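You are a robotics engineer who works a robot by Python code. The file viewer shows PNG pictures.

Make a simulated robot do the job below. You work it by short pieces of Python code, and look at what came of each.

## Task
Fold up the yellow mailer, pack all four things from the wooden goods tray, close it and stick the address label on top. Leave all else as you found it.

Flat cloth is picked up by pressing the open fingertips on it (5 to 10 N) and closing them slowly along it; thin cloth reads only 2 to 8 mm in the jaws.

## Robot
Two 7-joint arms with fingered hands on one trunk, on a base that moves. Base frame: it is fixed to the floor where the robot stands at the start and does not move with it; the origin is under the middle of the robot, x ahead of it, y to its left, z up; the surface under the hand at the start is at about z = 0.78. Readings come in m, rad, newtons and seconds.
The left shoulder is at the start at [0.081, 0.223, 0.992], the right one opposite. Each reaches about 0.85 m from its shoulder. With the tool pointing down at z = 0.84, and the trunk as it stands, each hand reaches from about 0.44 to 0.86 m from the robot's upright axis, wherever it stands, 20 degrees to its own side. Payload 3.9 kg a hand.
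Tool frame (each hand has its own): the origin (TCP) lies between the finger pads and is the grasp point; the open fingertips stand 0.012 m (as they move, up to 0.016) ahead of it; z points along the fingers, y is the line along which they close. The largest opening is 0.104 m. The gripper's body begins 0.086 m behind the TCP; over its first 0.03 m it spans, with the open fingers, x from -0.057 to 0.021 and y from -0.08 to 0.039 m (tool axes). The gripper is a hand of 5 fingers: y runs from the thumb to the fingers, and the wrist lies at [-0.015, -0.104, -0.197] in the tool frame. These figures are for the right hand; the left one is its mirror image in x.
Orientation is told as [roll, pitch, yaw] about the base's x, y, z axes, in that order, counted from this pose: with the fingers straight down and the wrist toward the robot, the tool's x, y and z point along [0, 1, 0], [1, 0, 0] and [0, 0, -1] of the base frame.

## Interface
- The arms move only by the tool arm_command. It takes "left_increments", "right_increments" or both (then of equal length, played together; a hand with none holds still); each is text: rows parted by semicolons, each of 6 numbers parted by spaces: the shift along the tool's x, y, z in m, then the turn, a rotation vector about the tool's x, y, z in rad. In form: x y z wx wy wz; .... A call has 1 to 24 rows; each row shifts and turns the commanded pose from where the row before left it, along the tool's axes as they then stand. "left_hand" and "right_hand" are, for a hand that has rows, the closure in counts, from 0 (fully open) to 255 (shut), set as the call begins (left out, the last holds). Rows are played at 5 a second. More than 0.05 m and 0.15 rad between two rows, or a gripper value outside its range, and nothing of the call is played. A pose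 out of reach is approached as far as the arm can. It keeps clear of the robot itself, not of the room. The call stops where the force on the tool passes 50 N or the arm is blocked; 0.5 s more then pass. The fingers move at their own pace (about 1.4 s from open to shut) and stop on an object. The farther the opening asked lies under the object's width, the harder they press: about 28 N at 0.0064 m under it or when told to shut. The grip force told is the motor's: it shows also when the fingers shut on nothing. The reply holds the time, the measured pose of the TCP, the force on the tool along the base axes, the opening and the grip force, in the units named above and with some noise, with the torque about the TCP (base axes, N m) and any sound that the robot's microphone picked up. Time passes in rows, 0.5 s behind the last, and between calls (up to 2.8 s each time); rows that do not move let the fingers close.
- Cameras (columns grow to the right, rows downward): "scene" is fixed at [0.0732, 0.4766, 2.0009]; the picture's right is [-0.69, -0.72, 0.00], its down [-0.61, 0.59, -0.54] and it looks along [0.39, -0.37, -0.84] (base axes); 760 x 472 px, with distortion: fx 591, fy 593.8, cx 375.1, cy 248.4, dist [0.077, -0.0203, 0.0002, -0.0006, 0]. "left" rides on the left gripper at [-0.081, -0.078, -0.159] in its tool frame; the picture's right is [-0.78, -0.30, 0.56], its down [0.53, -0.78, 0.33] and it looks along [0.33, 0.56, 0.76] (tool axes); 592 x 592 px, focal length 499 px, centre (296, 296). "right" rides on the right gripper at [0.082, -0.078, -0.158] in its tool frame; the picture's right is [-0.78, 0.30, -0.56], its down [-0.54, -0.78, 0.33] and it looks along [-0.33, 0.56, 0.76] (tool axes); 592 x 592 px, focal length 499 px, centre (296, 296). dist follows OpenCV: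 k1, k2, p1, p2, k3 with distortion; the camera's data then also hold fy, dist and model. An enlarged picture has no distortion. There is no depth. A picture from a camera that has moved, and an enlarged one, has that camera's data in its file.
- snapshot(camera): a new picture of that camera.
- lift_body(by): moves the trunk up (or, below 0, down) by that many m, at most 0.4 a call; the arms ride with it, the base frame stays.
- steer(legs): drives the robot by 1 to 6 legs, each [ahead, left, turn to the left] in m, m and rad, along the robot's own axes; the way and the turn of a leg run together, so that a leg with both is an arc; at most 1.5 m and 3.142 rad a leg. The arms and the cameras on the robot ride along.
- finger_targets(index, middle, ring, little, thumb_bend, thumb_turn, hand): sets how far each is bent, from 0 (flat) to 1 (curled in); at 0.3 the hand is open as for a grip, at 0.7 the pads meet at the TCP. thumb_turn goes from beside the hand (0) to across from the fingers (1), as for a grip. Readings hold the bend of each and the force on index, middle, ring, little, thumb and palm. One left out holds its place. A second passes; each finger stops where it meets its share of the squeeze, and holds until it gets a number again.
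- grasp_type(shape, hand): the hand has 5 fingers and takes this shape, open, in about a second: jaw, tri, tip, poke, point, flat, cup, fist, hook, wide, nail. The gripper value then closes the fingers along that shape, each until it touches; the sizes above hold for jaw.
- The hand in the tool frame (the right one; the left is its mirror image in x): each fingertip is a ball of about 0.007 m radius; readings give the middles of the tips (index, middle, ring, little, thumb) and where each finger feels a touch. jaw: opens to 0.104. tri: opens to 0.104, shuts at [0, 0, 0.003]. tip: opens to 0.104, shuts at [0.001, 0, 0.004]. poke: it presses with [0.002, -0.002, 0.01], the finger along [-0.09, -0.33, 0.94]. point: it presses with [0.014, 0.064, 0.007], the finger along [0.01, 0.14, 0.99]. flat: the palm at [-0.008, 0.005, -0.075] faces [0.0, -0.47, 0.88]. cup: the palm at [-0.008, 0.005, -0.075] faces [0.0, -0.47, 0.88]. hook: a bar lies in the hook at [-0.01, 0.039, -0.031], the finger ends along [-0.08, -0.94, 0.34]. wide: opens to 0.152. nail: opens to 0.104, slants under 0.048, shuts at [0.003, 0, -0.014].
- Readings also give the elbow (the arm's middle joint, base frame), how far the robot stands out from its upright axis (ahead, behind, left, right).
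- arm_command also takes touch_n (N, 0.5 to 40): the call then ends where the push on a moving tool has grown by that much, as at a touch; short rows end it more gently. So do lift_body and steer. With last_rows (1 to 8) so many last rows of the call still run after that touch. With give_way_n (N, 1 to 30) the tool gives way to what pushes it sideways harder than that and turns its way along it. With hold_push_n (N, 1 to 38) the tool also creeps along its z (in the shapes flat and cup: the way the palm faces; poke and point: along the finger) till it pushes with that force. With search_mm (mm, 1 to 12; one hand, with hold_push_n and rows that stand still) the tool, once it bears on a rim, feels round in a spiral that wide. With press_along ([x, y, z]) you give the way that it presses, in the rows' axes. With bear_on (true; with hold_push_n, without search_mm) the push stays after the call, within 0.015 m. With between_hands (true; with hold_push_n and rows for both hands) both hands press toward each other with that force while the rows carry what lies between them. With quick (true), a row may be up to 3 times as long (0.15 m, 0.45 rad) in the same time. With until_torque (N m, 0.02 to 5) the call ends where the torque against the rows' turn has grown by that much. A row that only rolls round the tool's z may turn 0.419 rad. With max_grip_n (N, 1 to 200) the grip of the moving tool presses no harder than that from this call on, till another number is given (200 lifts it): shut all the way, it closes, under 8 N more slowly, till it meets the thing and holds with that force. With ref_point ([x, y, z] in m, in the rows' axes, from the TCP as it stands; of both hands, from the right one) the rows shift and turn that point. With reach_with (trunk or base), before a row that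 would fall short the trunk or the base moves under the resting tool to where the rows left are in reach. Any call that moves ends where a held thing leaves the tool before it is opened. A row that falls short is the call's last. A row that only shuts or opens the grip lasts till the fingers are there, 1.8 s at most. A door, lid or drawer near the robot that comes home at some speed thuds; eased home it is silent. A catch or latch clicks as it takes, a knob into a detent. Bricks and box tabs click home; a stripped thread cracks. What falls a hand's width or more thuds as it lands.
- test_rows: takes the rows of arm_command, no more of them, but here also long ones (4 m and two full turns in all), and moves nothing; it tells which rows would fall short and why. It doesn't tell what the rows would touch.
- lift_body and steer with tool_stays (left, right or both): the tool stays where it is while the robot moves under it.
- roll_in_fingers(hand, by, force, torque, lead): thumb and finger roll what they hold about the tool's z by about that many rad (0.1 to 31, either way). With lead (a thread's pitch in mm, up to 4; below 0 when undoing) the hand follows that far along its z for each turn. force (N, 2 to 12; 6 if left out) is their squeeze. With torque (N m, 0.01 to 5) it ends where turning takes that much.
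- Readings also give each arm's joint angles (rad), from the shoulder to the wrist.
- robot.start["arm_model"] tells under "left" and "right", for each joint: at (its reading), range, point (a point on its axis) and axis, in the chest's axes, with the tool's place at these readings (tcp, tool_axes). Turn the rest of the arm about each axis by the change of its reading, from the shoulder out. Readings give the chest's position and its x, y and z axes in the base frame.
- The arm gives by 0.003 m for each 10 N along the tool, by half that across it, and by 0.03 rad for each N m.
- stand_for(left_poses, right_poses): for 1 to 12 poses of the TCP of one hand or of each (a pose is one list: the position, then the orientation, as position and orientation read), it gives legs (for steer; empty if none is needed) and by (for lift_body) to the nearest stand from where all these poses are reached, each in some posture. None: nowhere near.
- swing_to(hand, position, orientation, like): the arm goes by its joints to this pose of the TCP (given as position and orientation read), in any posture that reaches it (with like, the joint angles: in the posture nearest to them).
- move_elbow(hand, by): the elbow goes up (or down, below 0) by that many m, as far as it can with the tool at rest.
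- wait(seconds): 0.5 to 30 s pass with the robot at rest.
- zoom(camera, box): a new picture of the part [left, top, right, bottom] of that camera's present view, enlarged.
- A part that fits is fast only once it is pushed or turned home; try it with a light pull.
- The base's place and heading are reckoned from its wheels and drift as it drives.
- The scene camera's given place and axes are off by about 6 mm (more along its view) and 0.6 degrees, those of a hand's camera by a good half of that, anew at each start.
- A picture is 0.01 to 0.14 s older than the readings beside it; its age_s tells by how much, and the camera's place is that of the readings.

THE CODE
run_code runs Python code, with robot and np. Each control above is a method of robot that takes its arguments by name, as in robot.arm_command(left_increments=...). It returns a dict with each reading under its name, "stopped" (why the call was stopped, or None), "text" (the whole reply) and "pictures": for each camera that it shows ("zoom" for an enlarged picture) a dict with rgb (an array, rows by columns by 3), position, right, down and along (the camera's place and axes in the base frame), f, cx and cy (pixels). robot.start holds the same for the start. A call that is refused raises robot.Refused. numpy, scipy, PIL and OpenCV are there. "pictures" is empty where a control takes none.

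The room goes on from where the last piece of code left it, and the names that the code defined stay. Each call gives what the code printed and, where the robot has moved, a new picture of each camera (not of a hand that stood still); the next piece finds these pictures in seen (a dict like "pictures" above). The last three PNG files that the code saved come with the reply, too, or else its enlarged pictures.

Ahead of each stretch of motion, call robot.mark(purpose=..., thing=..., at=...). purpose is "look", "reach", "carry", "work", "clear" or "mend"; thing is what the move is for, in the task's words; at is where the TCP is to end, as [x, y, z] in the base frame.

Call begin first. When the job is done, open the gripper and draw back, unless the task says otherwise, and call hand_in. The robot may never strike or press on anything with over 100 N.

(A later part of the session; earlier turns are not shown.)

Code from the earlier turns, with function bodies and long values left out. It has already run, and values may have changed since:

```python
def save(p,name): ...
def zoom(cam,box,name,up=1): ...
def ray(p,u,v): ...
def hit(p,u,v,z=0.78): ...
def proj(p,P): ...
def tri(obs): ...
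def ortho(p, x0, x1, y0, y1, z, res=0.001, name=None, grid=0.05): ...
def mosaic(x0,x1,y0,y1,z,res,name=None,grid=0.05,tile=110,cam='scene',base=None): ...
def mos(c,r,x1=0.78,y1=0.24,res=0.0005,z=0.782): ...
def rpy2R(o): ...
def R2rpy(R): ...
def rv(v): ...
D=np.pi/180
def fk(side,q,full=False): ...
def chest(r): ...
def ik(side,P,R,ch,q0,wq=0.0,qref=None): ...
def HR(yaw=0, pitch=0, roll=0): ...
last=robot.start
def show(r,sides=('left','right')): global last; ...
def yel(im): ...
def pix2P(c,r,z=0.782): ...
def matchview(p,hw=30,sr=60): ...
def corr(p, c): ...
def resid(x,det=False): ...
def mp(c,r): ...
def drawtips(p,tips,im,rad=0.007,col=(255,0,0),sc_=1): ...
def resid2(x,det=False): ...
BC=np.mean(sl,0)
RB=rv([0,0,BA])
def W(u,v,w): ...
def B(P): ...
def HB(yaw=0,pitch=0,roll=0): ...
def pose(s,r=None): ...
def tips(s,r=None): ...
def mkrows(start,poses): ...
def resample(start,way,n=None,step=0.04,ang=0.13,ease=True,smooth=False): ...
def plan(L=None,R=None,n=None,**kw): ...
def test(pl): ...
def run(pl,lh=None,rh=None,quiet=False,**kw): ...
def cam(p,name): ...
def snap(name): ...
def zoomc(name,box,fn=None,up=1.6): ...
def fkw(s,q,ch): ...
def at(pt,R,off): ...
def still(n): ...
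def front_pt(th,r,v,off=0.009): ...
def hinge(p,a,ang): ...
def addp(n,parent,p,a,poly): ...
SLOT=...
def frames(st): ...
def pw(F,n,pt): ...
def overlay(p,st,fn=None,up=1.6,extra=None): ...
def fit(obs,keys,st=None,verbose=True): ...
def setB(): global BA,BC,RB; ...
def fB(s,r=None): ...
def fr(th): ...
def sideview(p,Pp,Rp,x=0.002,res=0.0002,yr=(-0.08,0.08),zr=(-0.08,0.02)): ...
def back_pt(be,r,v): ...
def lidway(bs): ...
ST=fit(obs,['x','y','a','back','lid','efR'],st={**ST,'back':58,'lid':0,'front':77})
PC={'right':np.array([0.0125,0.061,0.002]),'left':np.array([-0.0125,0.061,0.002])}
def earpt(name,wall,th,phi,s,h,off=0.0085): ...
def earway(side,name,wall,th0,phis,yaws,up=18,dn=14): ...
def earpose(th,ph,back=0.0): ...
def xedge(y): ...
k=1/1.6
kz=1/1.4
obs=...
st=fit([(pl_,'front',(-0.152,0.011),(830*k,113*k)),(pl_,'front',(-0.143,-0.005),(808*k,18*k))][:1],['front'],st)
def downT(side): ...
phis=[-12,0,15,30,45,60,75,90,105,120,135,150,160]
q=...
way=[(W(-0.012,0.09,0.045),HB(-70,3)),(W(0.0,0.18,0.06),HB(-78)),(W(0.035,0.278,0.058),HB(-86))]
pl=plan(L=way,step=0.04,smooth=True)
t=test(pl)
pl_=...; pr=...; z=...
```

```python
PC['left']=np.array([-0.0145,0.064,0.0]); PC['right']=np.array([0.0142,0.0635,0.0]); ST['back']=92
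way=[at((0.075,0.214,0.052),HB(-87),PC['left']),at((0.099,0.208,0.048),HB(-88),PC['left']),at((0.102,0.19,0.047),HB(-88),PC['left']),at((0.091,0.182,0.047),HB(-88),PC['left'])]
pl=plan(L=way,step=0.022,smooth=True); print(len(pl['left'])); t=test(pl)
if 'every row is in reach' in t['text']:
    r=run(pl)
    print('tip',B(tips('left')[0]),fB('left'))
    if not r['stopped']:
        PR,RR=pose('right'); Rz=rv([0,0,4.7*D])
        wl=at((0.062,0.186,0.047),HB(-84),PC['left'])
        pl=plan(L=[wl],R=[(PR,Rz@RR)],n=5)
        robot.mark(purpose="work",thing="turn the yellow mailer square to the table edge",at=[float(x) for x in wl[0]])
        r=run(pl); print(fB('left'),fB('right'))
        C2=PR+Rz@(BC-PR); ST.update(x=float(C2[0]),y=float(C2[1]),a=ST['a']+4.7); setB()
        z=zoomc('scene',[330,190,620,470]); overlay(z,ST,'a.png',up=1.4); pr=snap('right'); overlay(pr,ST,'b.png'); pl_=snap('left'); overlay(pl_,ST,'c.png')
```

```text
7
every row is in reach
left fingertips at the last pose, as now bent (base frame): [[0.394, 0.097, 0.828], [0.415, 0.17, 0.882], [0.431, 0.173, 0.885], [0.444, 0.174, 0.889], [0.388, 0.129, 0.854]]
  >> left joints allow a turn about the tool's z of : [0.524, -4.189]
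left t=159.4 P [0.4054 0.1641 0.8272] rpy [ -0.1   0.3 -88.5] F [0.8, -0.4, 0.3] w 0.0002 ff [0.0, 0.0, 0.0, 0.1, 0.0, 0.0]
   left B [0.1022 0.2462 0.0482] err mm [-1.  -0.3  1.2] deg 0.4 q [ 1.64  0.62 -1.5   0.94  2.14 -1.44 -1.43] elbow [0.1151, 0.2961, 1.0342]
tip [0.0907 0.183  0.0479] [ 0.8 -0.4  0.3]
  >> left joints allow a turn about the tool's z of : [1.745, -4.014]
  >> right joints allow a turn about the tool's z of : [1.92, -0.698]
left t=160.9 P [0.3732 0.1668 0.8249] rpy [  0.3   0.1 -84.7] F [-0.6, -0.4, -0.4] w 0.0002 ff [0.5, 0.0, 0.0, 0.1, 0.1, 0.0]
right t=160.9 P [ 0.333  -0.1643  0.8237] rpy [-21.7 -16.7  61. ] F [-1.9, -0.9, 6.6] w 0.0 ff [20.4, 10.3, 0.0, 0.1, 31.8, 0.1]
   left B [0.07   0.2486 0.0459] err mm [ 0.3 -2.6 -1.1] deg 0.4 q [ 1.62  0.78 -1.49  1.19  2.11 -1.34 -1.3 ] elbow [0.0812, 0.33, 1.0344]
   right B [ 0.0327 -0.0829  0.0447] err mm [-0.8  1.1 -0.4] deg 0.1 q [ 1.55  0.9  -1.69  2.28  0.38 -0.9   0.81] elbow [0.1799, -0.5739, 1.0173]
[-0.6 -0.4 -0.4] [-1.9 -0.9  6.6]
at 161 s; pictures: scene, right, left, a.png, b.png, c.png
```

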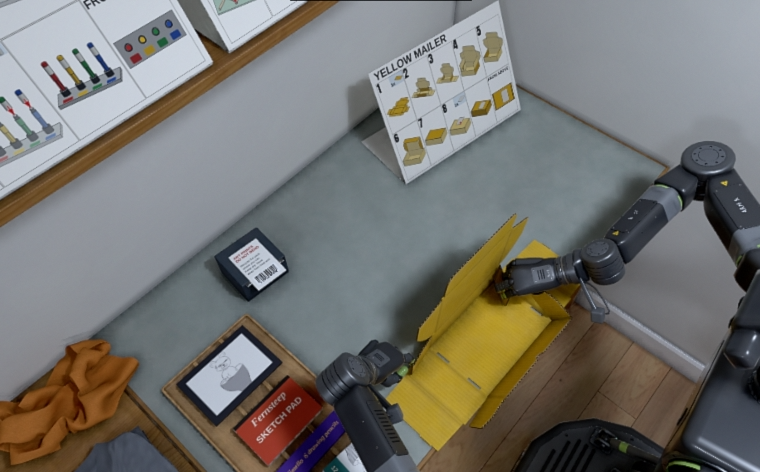

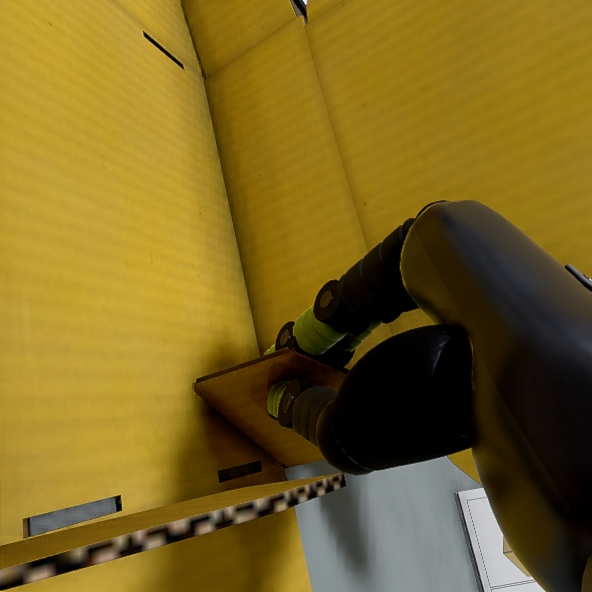

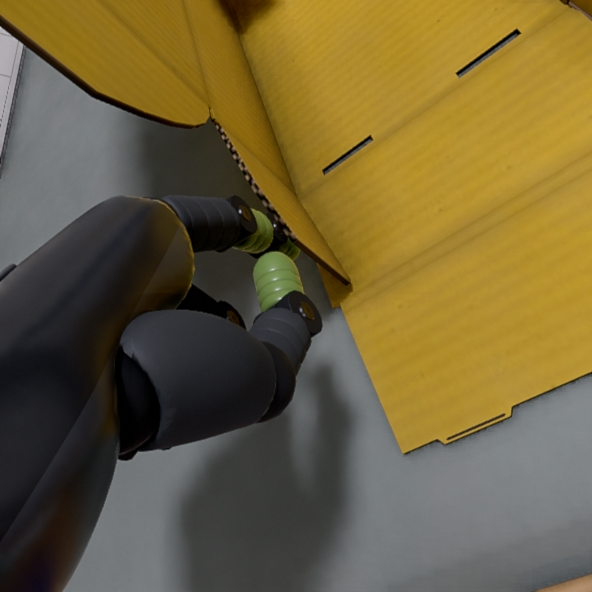

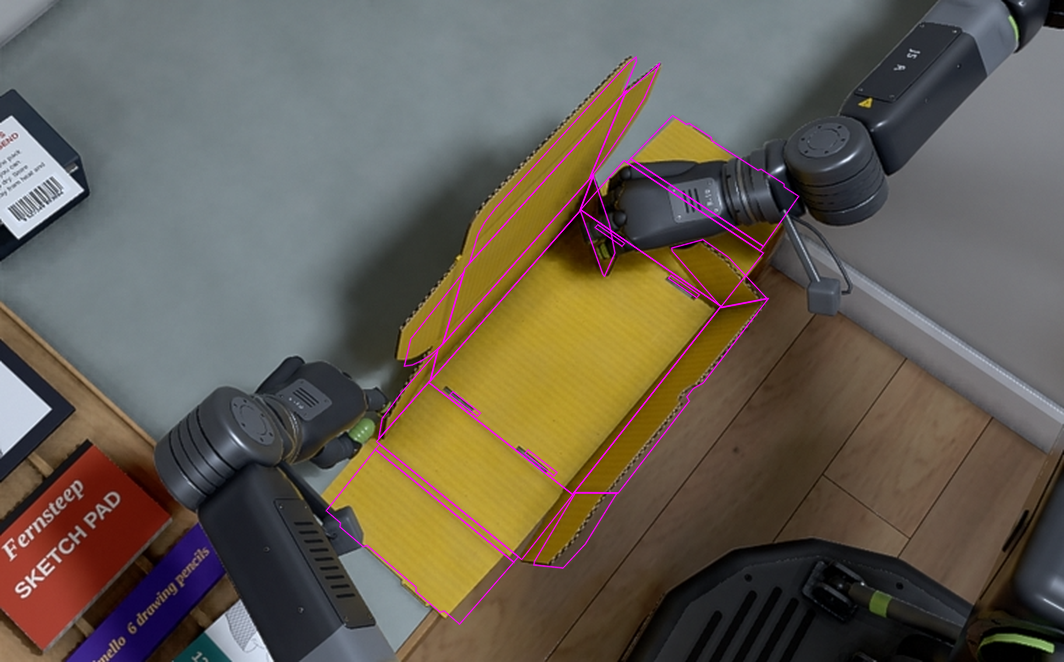

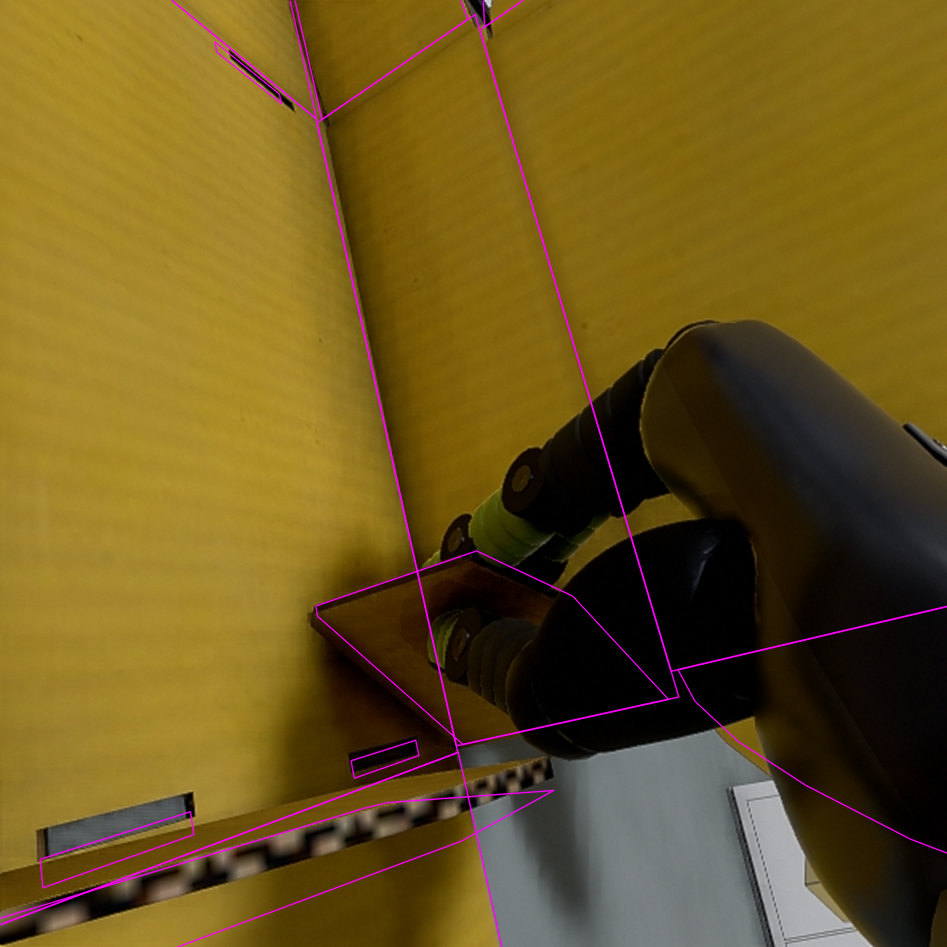

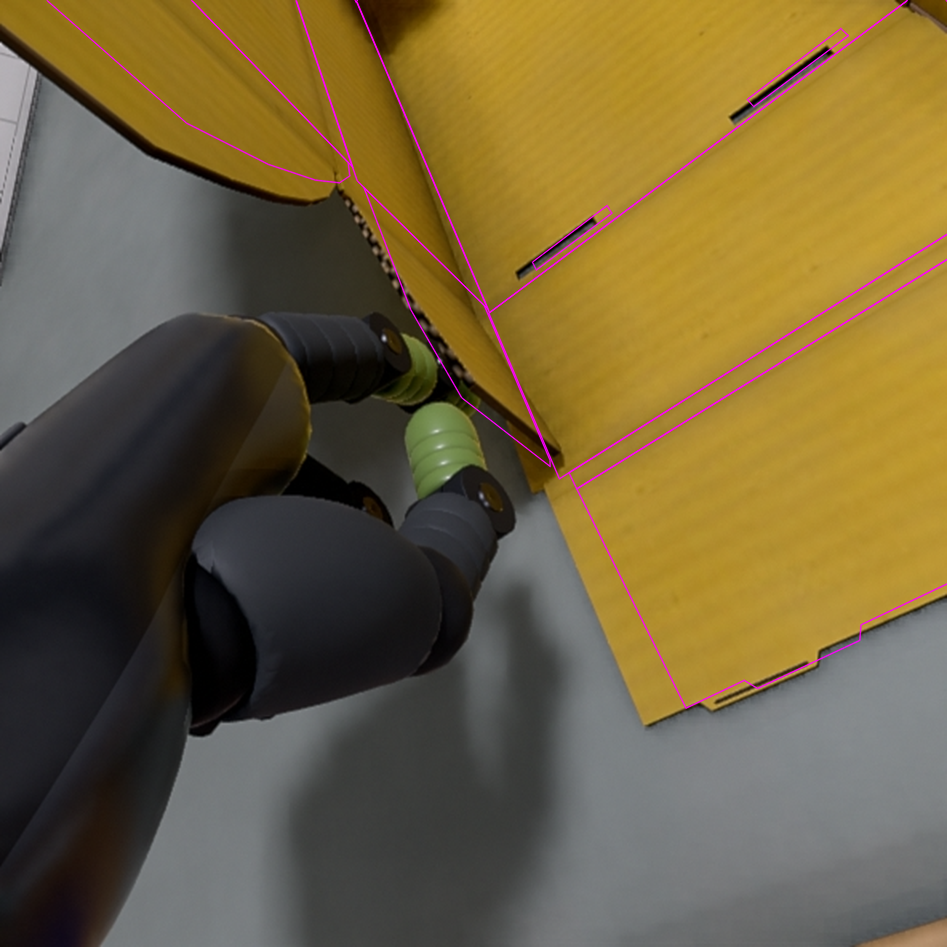

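```python
k=1/1.6; kz=1/1.4
obs=[(pl_,'floor',(-0.058,0.1127),(829*k,45*k)),(pl_,'floor',(-0.0265,0.1127),(729*k,118*k)),(pl_,'floor',(0.0265,0.1127),(593*k,217*k)),(pl_,'floor',(0.058,0.1127),(515*k,274*k)),
(pl_,'innerL',(0.0733,0.2723),(645*k,724*k)),(pl_,'sideL',(0.0803,0.195),(532*k,492*k)),
(pr,'floor',(-0.058,-0.1127),(36*k,830*k)),(pr,'floor',(-0.0265,-0.1127),(193*k,792*k)),(pr,'floor',(0.058,-0.1127),(416*k,738*k))]
st=fit(obs,['x','y','a']); ST.update(st); setB()
for v in (0.27,-0.27):
    c=W(-0.0733,v,0); print(v,c,'overhang',xedge(c[1])-c[0])
edge=[np.array([[xedge(y),y,0.779] for y in (-0.6,0.5)])]
z1=zoomc('scene',[400,400,500,472]); overlay(z1,ST,'a.png',up=1.2,extra=edge)
z2=zoomc('scene',[530,255,630,327]); overlay(z2,ST,'b.png',up=1.2,extra=edge)
```

```text
{'x': 0.2975, 'y': -0.0819, 'a': 2.5166} res mm [-1.   1.5  0.9 -0.  -0.6  0.9  0.7 -0.2  0.3  0.3  0.8  0.1  0.4  0.7 -0.9  0.8 -0.2  0.2]
0.27 [0.2124 0.1846 0.779 ] overhang 0.0078056291657179755
-0.27 [ 0.2361 -0.3549  0.779 ] overhang 0.01538418879010231
at 161 s; pictures: a.png, b.png
```

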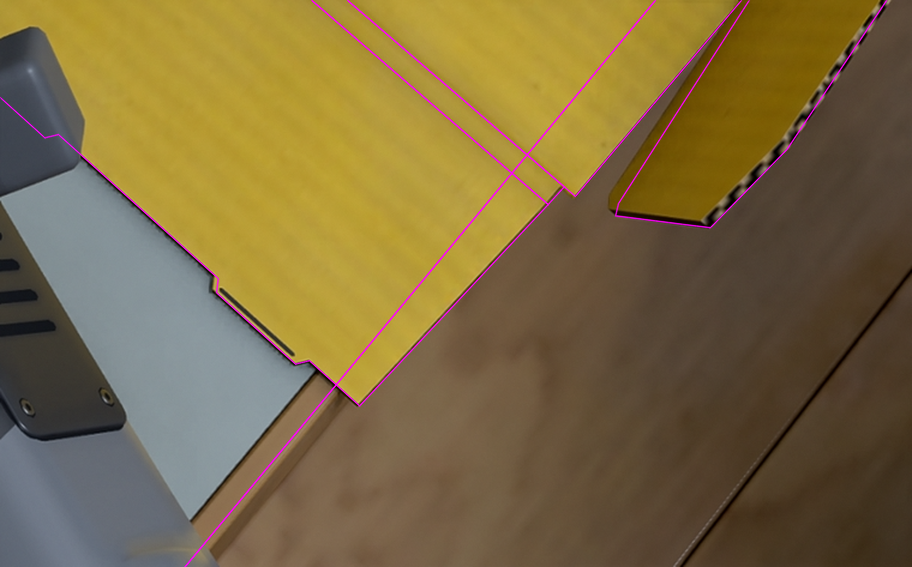

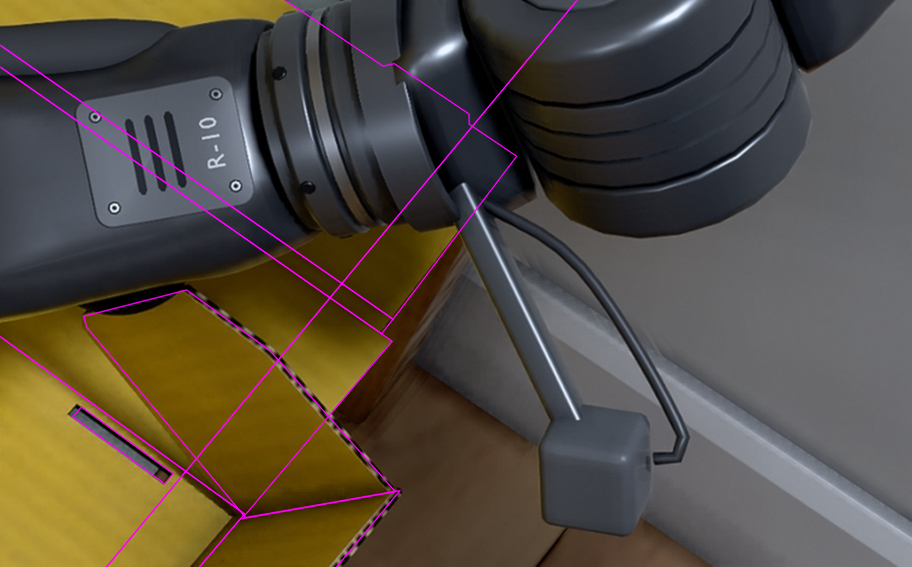

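```python
PR,RR=pose('right'); PL,RL=pose('left'); Rz=rv([0,0,0.75*D]); uB=RB[:,0]
pl=plan(L=[(PL-0.0108*uB,Rz@RL)],R=[(PR-0.007*uB,Rz@RR)],n=3)
r=run(pl)
robot.mark(purpose="work",thing="hold the yellow mailer down by its back right ear",at=[float(x) for x in pose('right')[0]])
r=show(robot.arm_command(right_increments=still(4),hold_push_n=19,press_along=downT('right'),bear_on=True),['right','left'])
C2=PR-0.007*uB+Rz@(BC-PR); ST.update(x=float(C2[0]),y=float(C2[1]),a=ST['a']+0.75); setB()
z1=zoomc('scene',[400,400,500,472]); overlay(z1,ST,'a.png',up=1.2,extra=edge)
pr=snap('right'); overlay(pr,ST,'b.png'); pl_=snap('left'); overlay(pl_,ST,'c.png')
```

```text
>> left joints allow a turn about the tool's z of : [1.745, -4.014]
  >> right joints allow a turn about the tool's z of : [1.92, -0.698]
left t=162.0 P [0.3622 0.167  0.8266] rpy [  0.1   0.1 -83.7] F [-0.6, -0.4, 0.0] w 0.0002 ff [0.1, 0.0, 0.0, 0.0, 0.1, 0.0]
right t=162.0 P [ 0.3286 -0.1655  0.8225] rpy [-21.7 -16.7  61.9] F [1.9, 0.1, 6.2] w 0.0 ff [19.4, 10.9, 0.1, 0.1, 28.9, 0.1]
   left B [0.0756 0.2458 0.0476] err mm [-0.2  0.7  1.7] deg 0.3 q [ 1.66  0.82 -1.54  1.26  2.14 -1.3  -1.26] elbow [0.0674, 0.3412, 1.0396]
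   right B [ 0.0274 -0.0849  0.0435] err mm [ 2.6 -0.9 -1.2] deg 0.2 q [ 1.55  0.92 -1.69  2.31  0.38 -0.9   0.8 ] elbow [0.1791, -0.5741, 1.0143]
  >> right joints allow a turn about the tool's z of : [1.92, -0.698]
right t=163.0 P [ 0.3273 -0.1659  0.8224] rpy [-21.9 -17.2  61.9] F [1.5, -3.4, 20.4] w 0.0 ff [17.2, 13.1, 0.0, 0.0, 31.3, 0.1]
left t=163.0 P [0.3621 0.1665 0.8264] rpy [  0.1   0.  -83.7] F [0.5, 0.4, 0.2] w 0.0002 ff [0.3, 0.0, 0.0, 0.0, 0.0, 0.1]
at 163 s; pictures: scene, right, left, a.png, b.png, c.png
```

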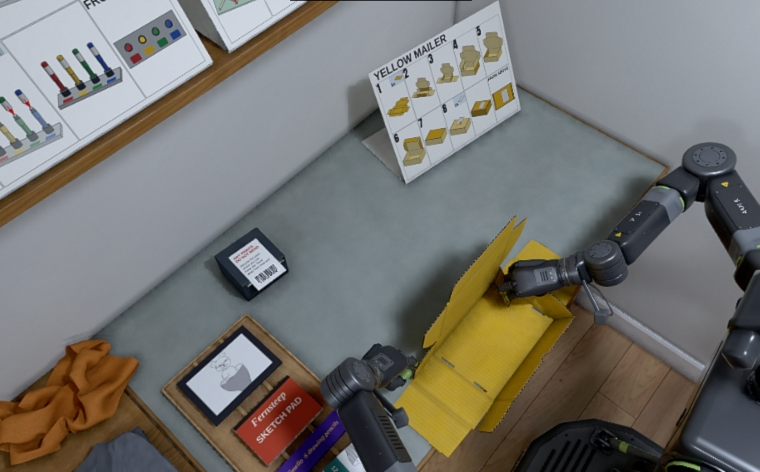

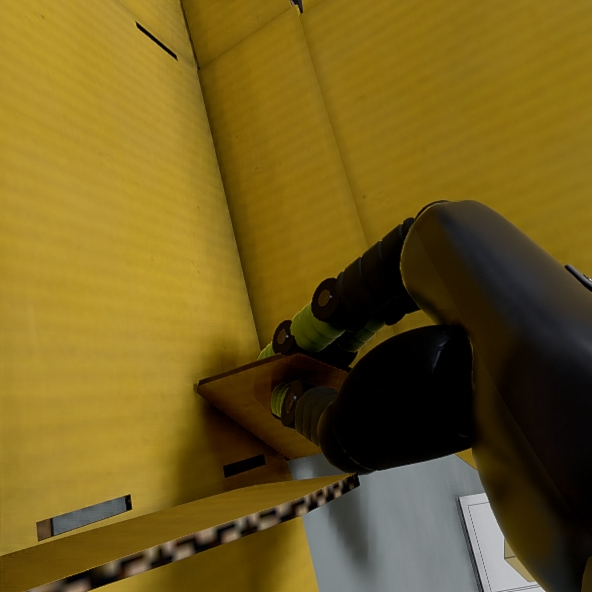

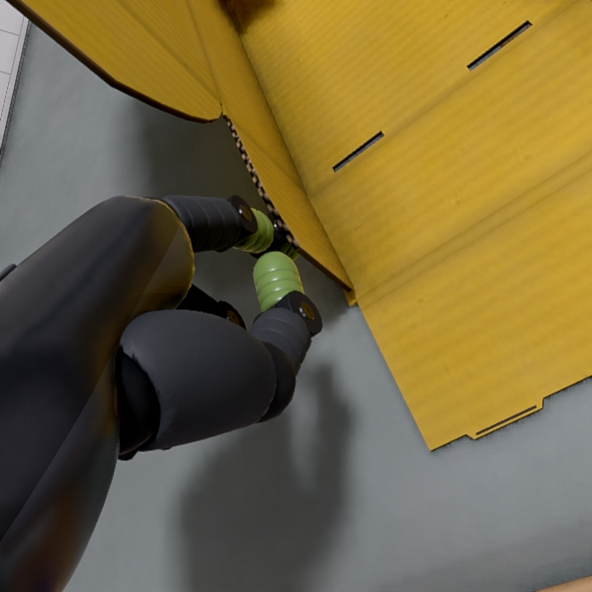

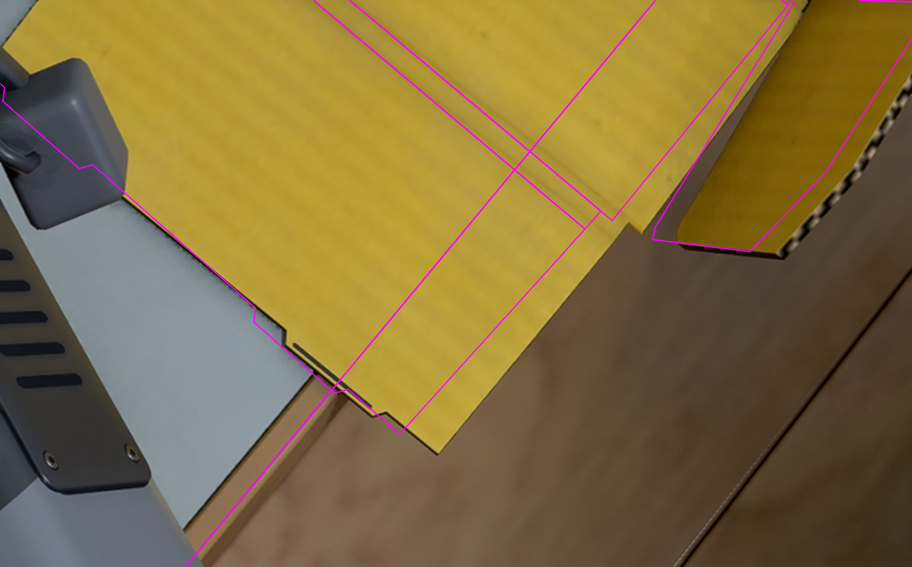

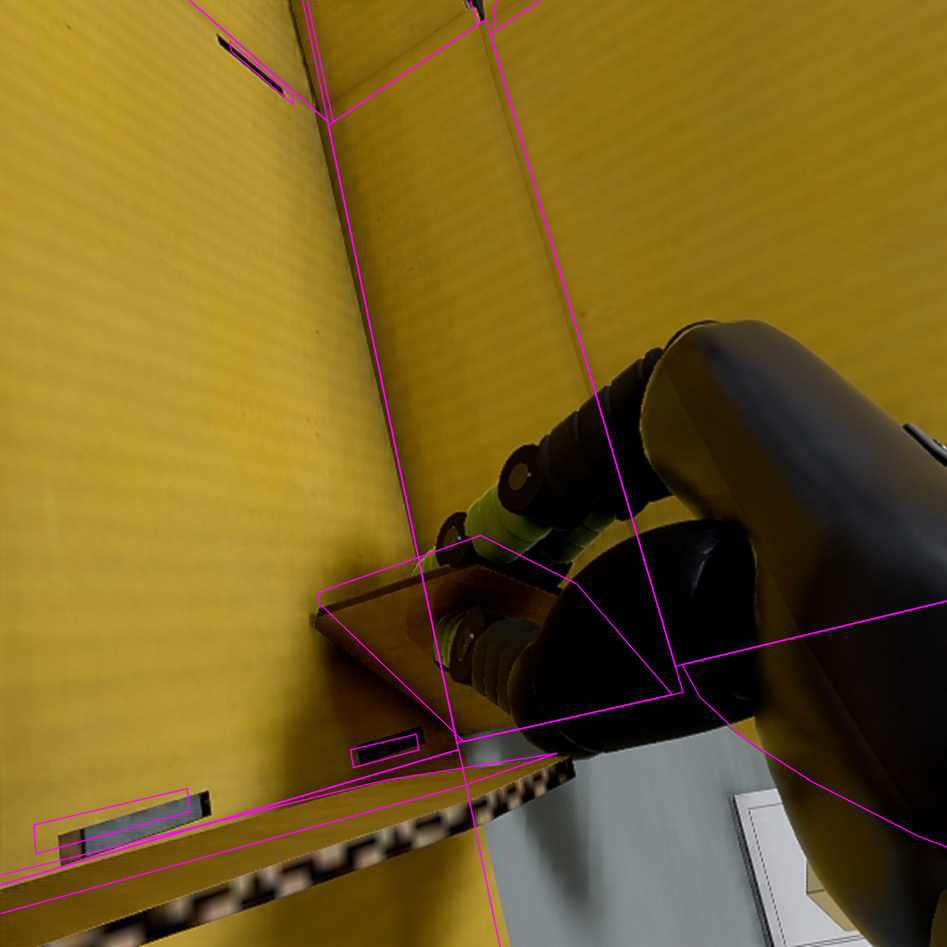

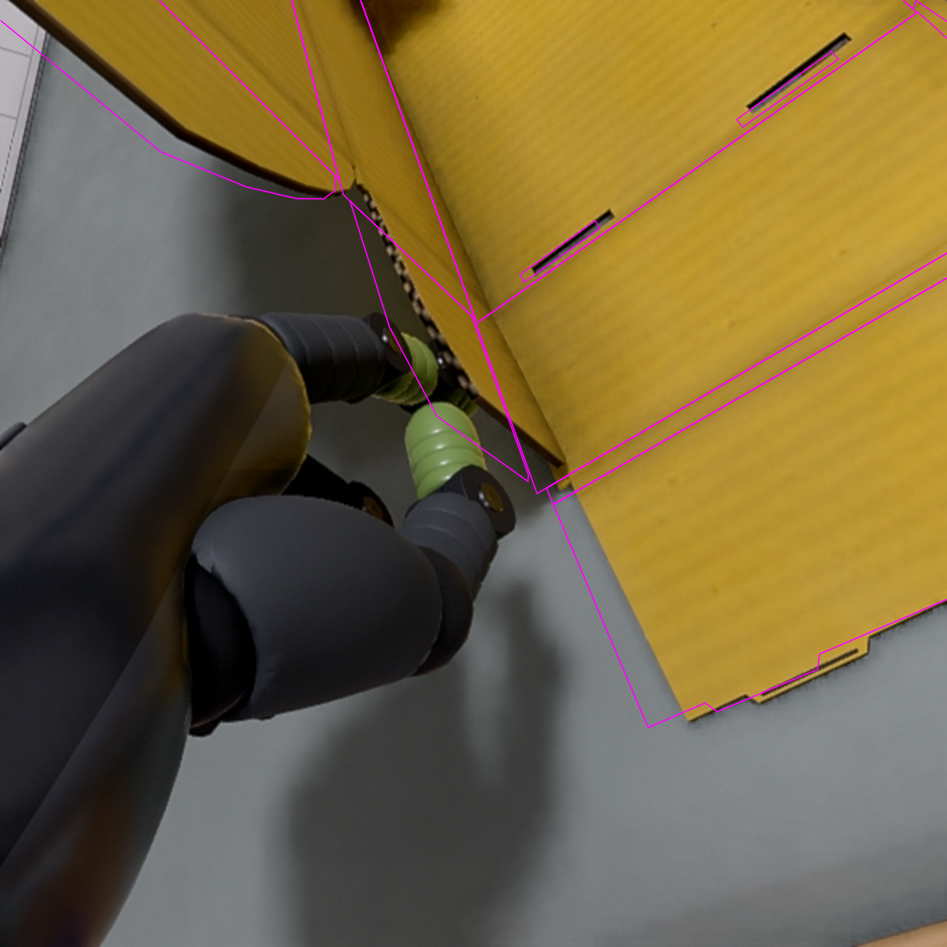

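```python
k=1/1.6
obs=[(pl_,'floor',(-0.058,0.1127),(846*k,33*k)),(pl_,'floor',(-0.0265,0.1127),(746*k,107*k)),(pl_,'floor',(0.0265,0.1127),(610*k,209*k)),(pl_,'floor',(0.058,0.1127),(531*k,268*k)),
(pl_,'innerL',(0.0733,0.2723),(688*k,719*k)),(z1,'innerL',(-0.0733,0.2723),(438/1.2,454/1.2)),
(pr,'floor',(-0.058,-0.1127),(58*k,835*k)),(pr,'floor',(-0.0265,-0.1127),(209*k,790*k)),(pr,'floor',(0.058,-0.1127),(421*k,728*k))]
st=fit(obs,['x','y','a']); ST.update(st); setB()
for v in (0.27,-0.27):
    c=W(-0.0733,v,0); print(v,c,'overhang',xedge(c[1])-c[0])
phis=[15,30,45,60,75,90,105,120,135,150,161]
way=earway('left','ebL','back',92,phis,([0,45,90,161],[-88,-72,-45,-20]),up=0,dn=0)
pl=plan(L=way,step=0.02,smooth=True,n=15); t=test(pl)
if 'every row is in reach' in t['text']:
    robot.mark(purpose="work",thing="back left ear of the yellow mailer",at=list(map(float,way[-1][0])))
    r=run(pl); print(fB('left'),fB('right'))
    st={**ST,'ebL':160}
    z=zoomc('scene',[380,220,600,472]); overlay(z,st,'a.png',up=1.4); pr=snap('right'); overlay(pr,st,'b.png'); pl_=snap('left'); overlay(pl_,st,'c.png')
```

```text
{'x': 0.2889, 'y': -0.0832, 'a': 5.4335} res mm [-1.3  0.8  0.6 -0.3 -0.9  1.1  0.5  0.3  0.2 -0.   1.  -0.2 -0.3  0.2 -1.3  0.4 -0.  -0.6]
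0.27 [0.1904 0.1786 0.779 ] overhang 0.030225488208560053
-0.27 [ 0.2415 -0.3589  0.779 ] overhang 0.01027200659444577
every row is in reach
left fingertips at the last pose, as now bent (base frame): [[0.333, -0.007, 0.825], [0.272, 0.033, 0.883], [0.274, 0.049, 0.888], [0.277, 0.061, 0.892], [0.302, -0.003, 0.852]]
  >> left joints allow a turn about the tool's z of : [3.84, -1.92]
left t=166.4 P [0.2734 0.0224 0.8262] rpy [ -0.1   0.2 -14.7] F [-1.9, 0.3, -0.1] w 0.0002 ff [1.0, 0.1, 0.0, 0.0, 0.1, 0.1]
   left B [-0.0054  0.1066  0.0472] err mm [-3.2  1.1  0.9] deg 0.2 q [ 1.67  0.84 -1.64  2.23  0.9  -1.19  1.13] elbow [0.065, 0.3413, 1.0419]
[-1.9  0.5 -0.1] [ 1.5 -0.7 18.2]
at 166 s; pictures: scene, left, a.png, b.png, c.png
```

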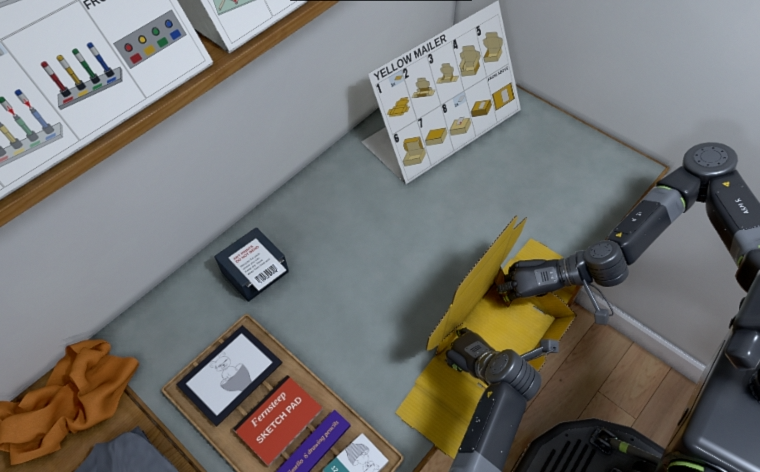

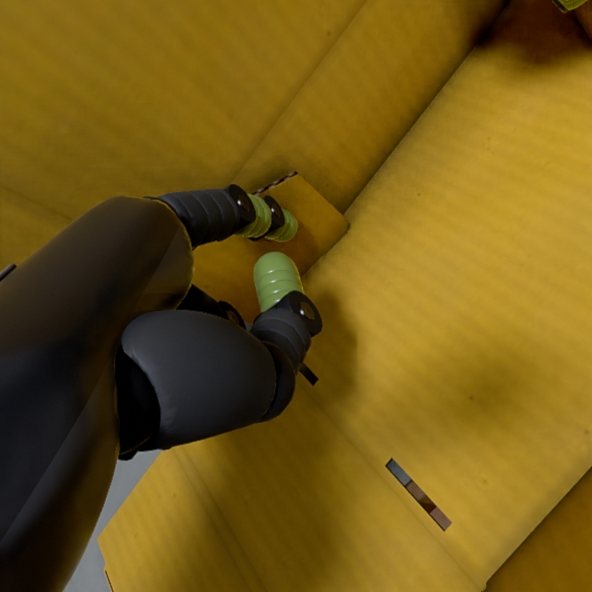

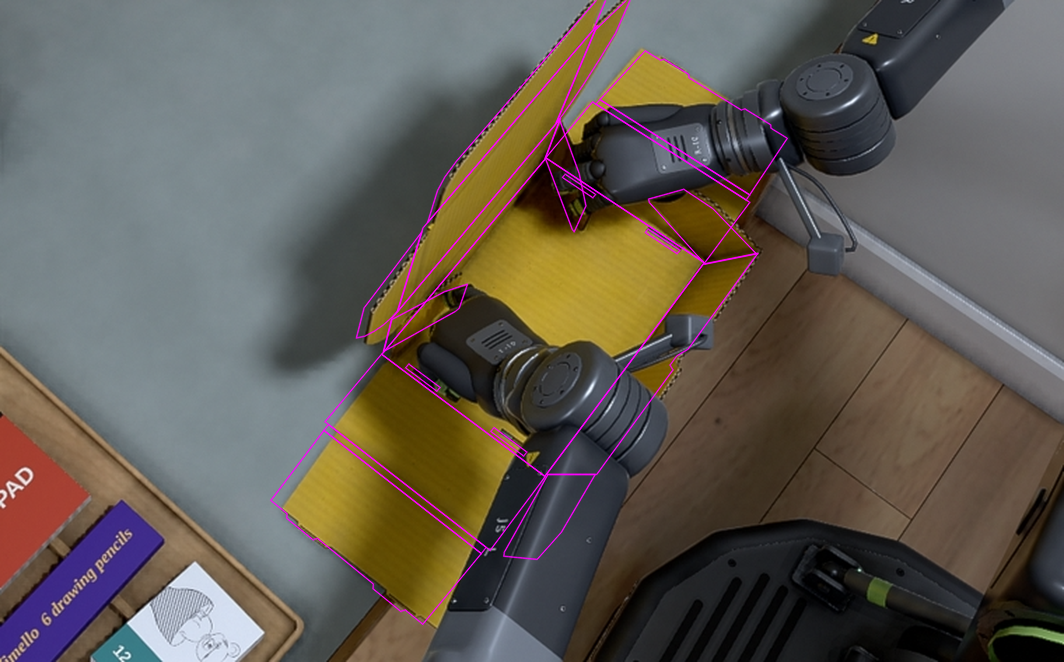

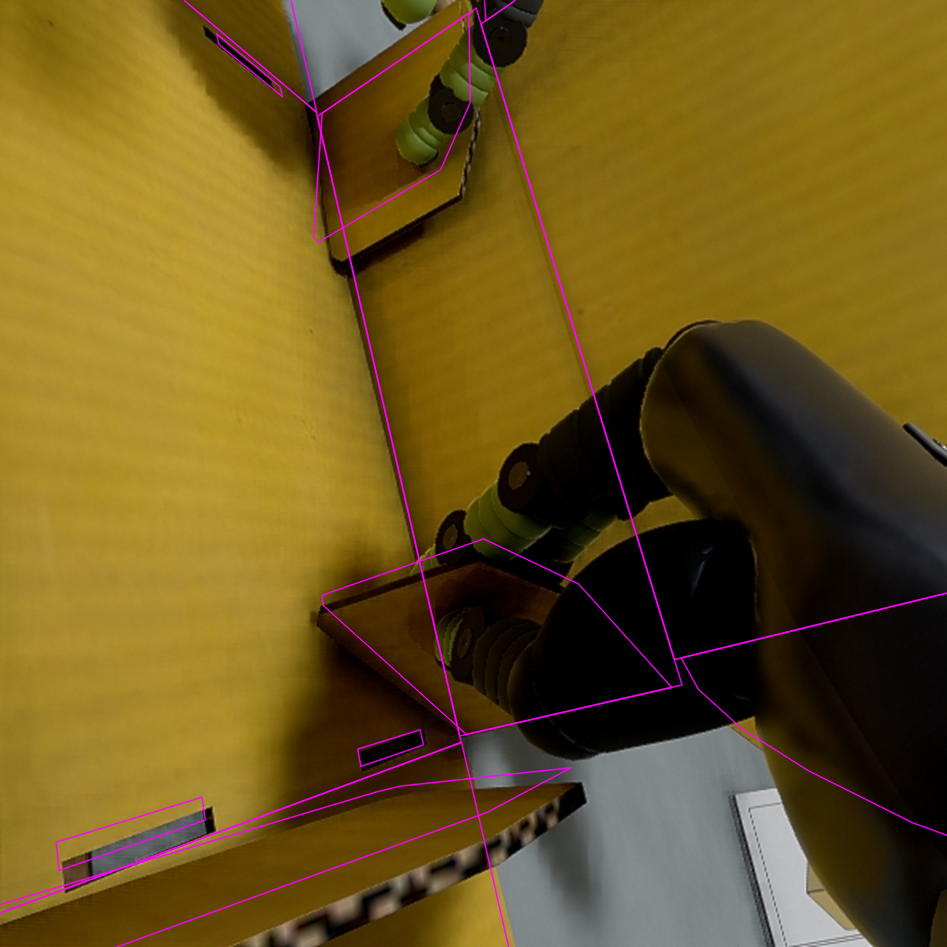

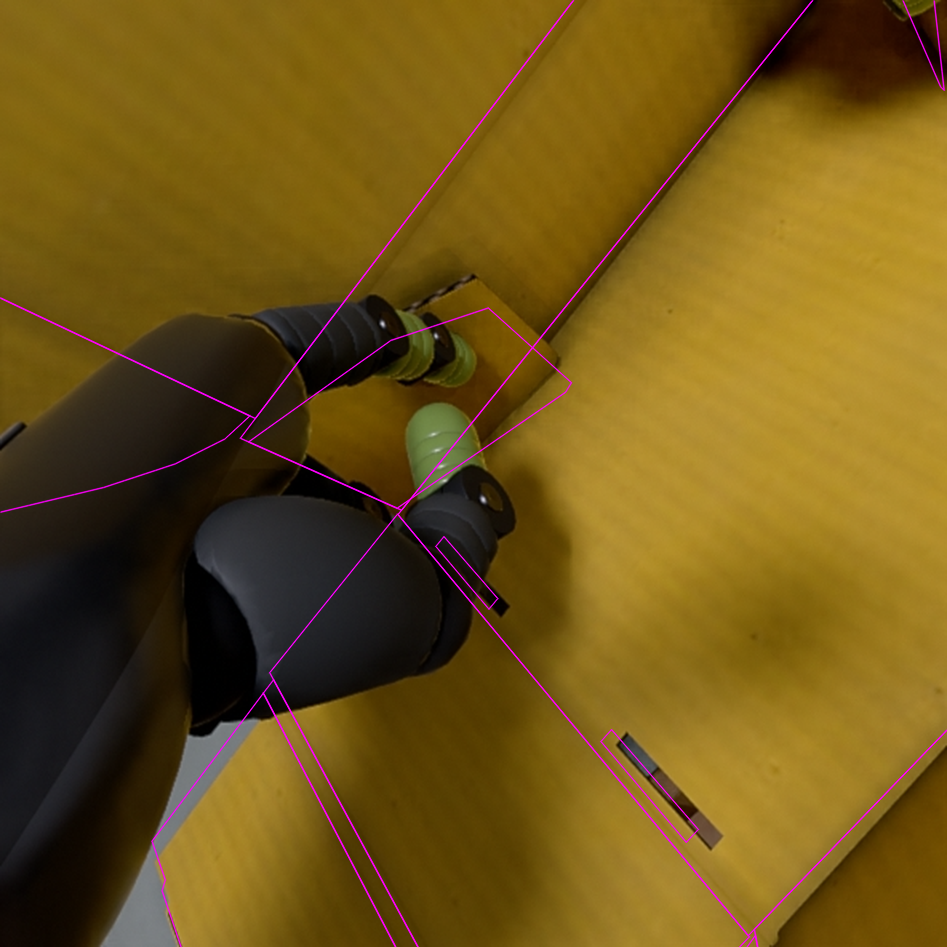

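```python
k=1/1.6
obs=[(pl_,'floor',(-0.058,0.1127),(722*k,837*k)),(pl_,'floor',(-0.0265,0.1127),(627*k,733*k)),(pl_,'floor',(-0.058,0.117),(711*k,850*k)),(pl_,'floor',(0.0265,0.1127),(509*k,606*k)),
(z,'innerL',(0.0733,0.2723),(283/1.4,508/1.4)),
(pr,'floor',(-0.058,-0.1127),(62*k,862*k)),(pr,'floor',(-0.0265,-0.1127),(212*k,807*k)),(pr,'floor',(0.058,-0.1127),(421*k,729*k))]
st=fit(obs,['x','y','a']); ST.update(st); setB()
way=earway('left','ebL','back',92,[146,126,104],([0,45,90,161],[-88,-72,-45,-20]),up=0,dn=0)
way+=[at((0.012,0.125,0.075),HB(-48),PC['left']),at((-0.02,0.175,0.10),HB(-62),PC['left']),at((-0.1,0.21,0.092),HB(-78),PC['left']),at((-0.134,0.2,0.06),HB(-84),PC['left']),at((-0.132,0.184,0.04),HB(-85),PC['left'])]
print(earpt('efL','front',62,-8,0.066,0.046))
pl=plan(L=way,step=0.035,smooth=True); print(len(pl['left'])); t=test(pl)
if 'every row is in reach' in t['text']:
    robot.mark(purpose="reach",thing="front left ear of the yellow mailer",at=list(map(float,way[-1][0])))
    r=run(pl); print(fB('left'),fB('right'))
    st={**ST,'ebL':90}
    z=zoomc('scene',[380,220,600,472]); overlay(z,st,'a.png',up=1.4); pr=snap('right'); overlay(pr,st,'b.png'); pl_=snap('left'); overlay(pl_,st,'c.png')
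```

```text
{'x': 0.2873, 'y': -0.0853, 'a': 7.1433} res mm [ 0.6 -0.2  1.1  0.9  0.4 -0.1  0.2  0.1 -2.2  0.2  0.8  0.1 -0.5  0.4  0.4  0. ]
[-0.1171  0.1822  0.0339]
12
every row is in reach
left fingertips at the last pose, as now bent (base frame): [[0.136, 0.075, 0.821], [0.145, 0.156, 0.875], [0.16, 0.161, 0.88], [0.172, 0.164, 0.884], [0.127, 0.113, 0.844]]
  >> left joints allow a turn about the tool's z of : [2.967, -0.698]
left t=169.9 P [0.1378 0.1472 0.8166] rpy [  0.4   0.1 -78. ] F [-0.3, -0.2, -0.1] w 0.096 ff [0.1, 0.1, 0.0, 0.0, 0.0, 0.0]
   left B [-0.1194  0.2493  0.0376] err mm [ 3.7  0.7 -2.4] deg 0.4 q [ 1.62  1.46 -1.61  2.23  1.96 -1.01 -0.91] elbow [-0.1267, 0.4115, 1.0506]
[-0.3 -0.2 -0.1] [ 2.  -2.6 19.6]
at 170 s; pictures: scene, left, a.png, b.png, c.png
```

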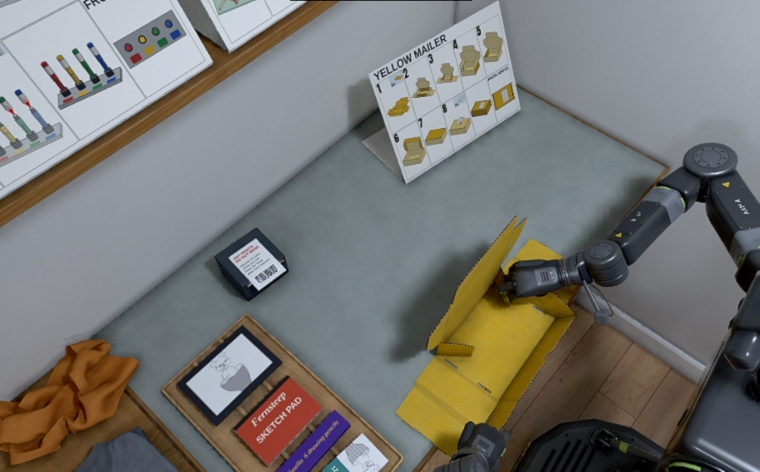

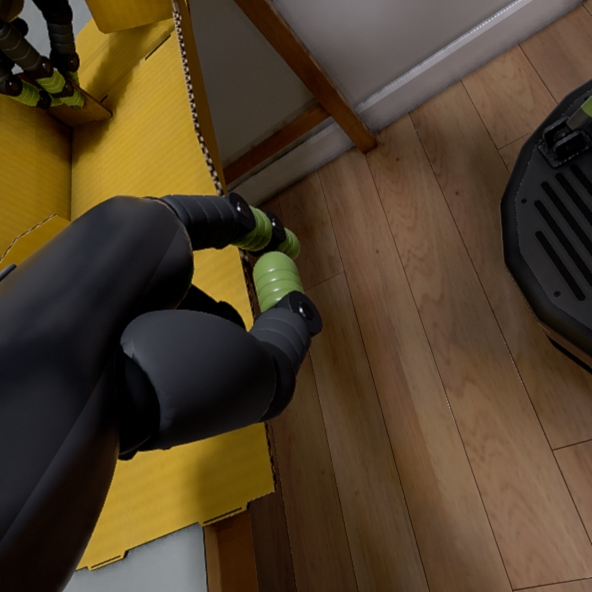

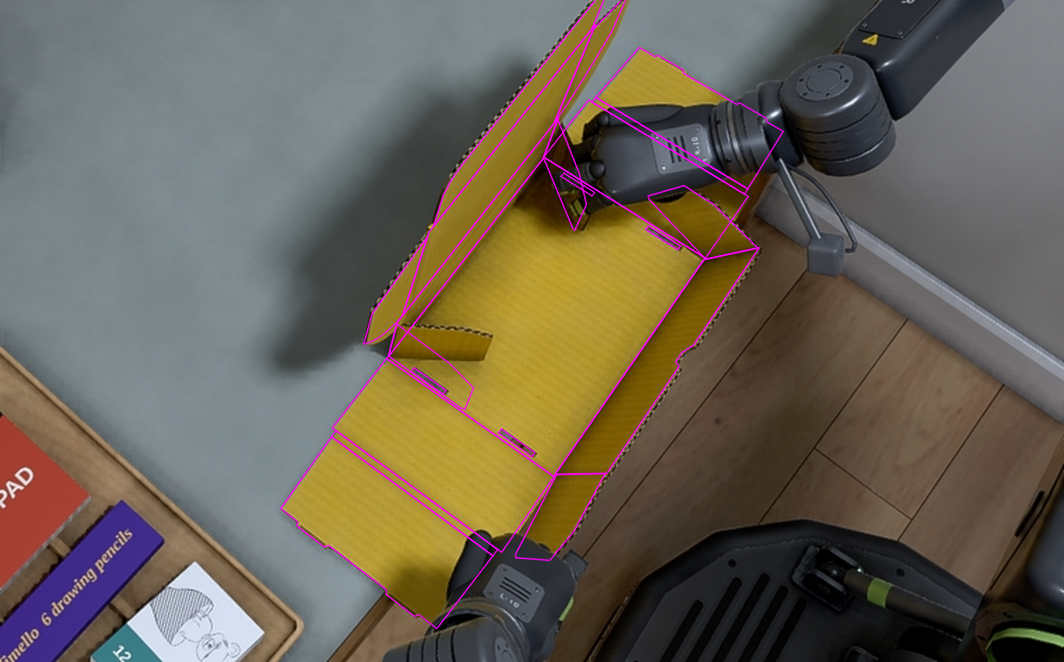

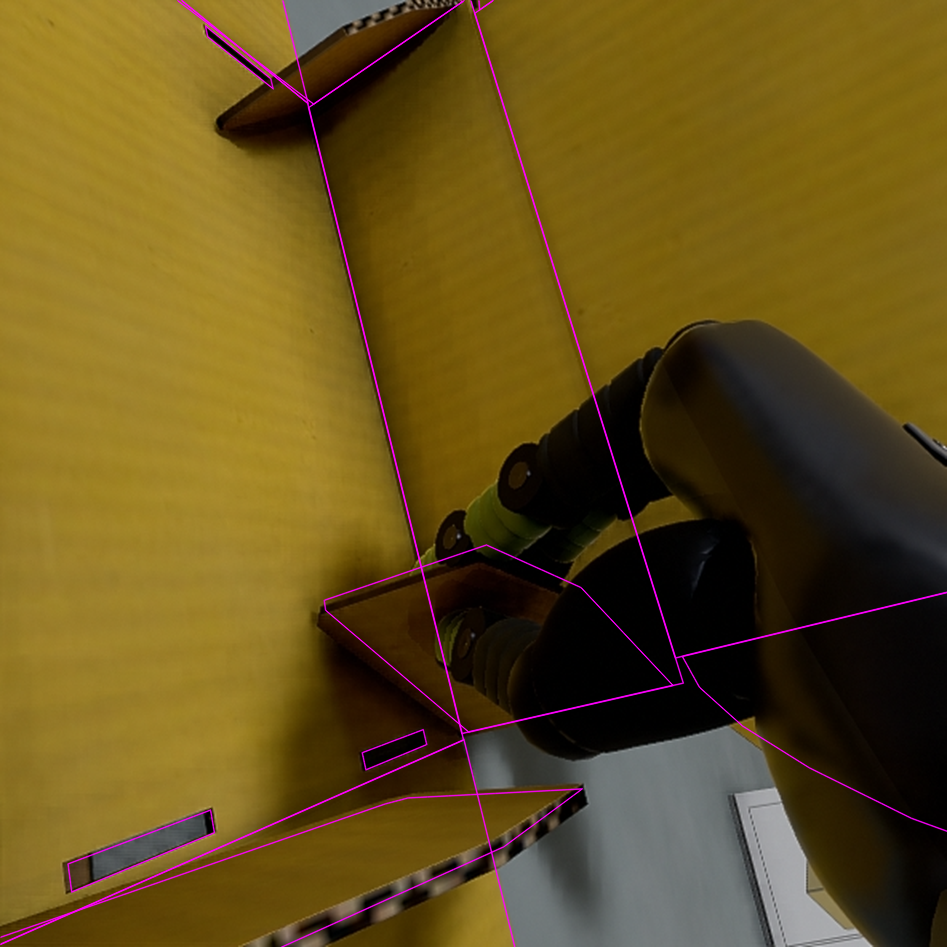

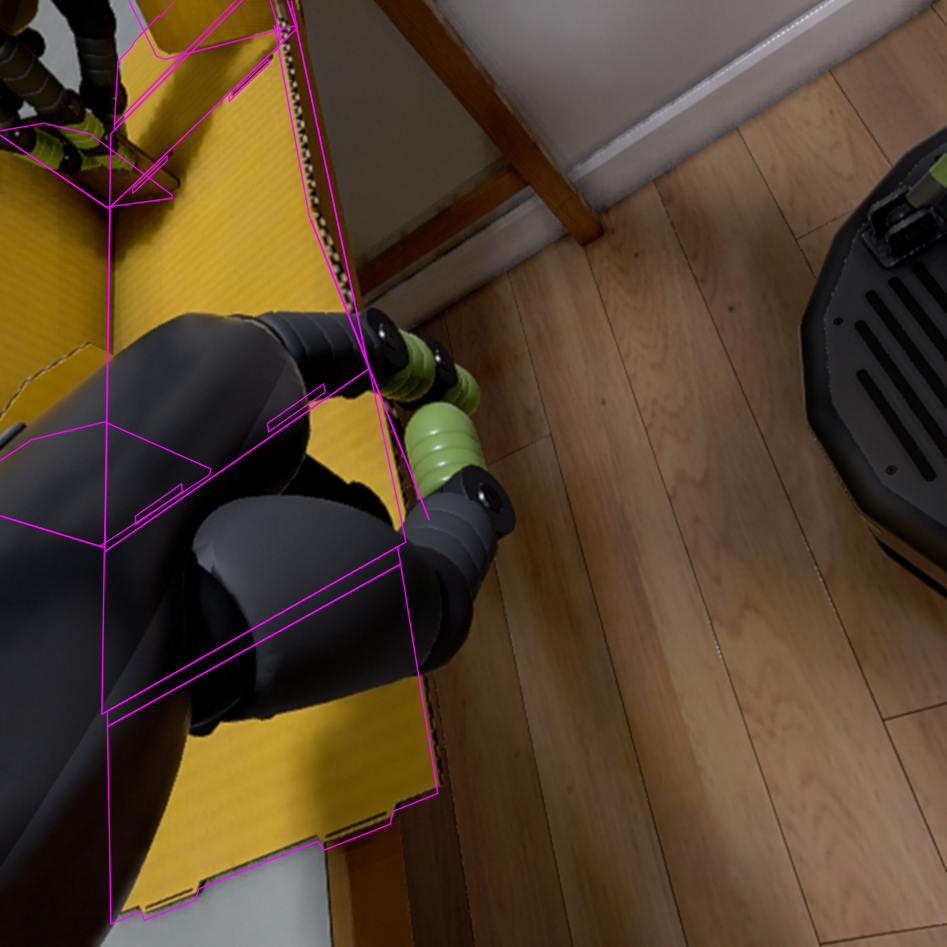

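```python
ST['ebL']=123; ST['a']=7.2; setB()
phis=[-8,15,30,45,60,75,90,105,120,135,150,161]
way=earway('left','efL','front',74,phis,([0,60,163],[-85,-92,-120]),up=14,dn=14)
pl=plan(L=way,step=0.02,smooth=True,n=16); t=test(pl)
if 'every row is in reach' in t['text']:
    robot.mark(purpose="work",thing="front left ear of the yellow mailer",at=list(map(float,way[-1][0])))
    r=run(pl); print(fB('left'),fB('right'))
    st={**ST,'efL':163}
    z=zoomc('scene',[380,220,600,472]); overlay(z,st,'a.png',up=1.4); pr=snap('right'); overlay(pr,st,'b.png'); pl_=snap('left'); overlay(pl_,st,'c.png')
```

```text
every row is in reach
left fingertips at the last pose, as now bent (base frame): [[0.201, -0.025, 0.833], [0.248, 0.031, 0.891], [0.264, 0.026, 0.896], [0.275, 0.023, 0.9], [0.209, 0.005, 0.86]]
  >> left joints allow a turn about the tool's z of : [2.269, -3.491]
left t=174.4 P [0.2368 0.0275 0.8328] rpy [   0.     0.  -112.4] F [0.9, 0.3, 0.2] w 0.096 ff [0.6, 0.0, 0.1, 0.1, 0.0, 0.1]
   left B [-0.0359  0.1182  0.0538] err mm [-0.  -0.1 -0.1] deg 0.2 q [ 1.7   0.79 -1.61  1.79  2.14 -1.25 -1.22] elbow [0.0797, 0.3315, 1.0486]
[0.9 0.2 0.2] [ 0.8 -1.7 19.1]
at 175 s; pictures: scene, left, a.png, b.png, c.png
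```

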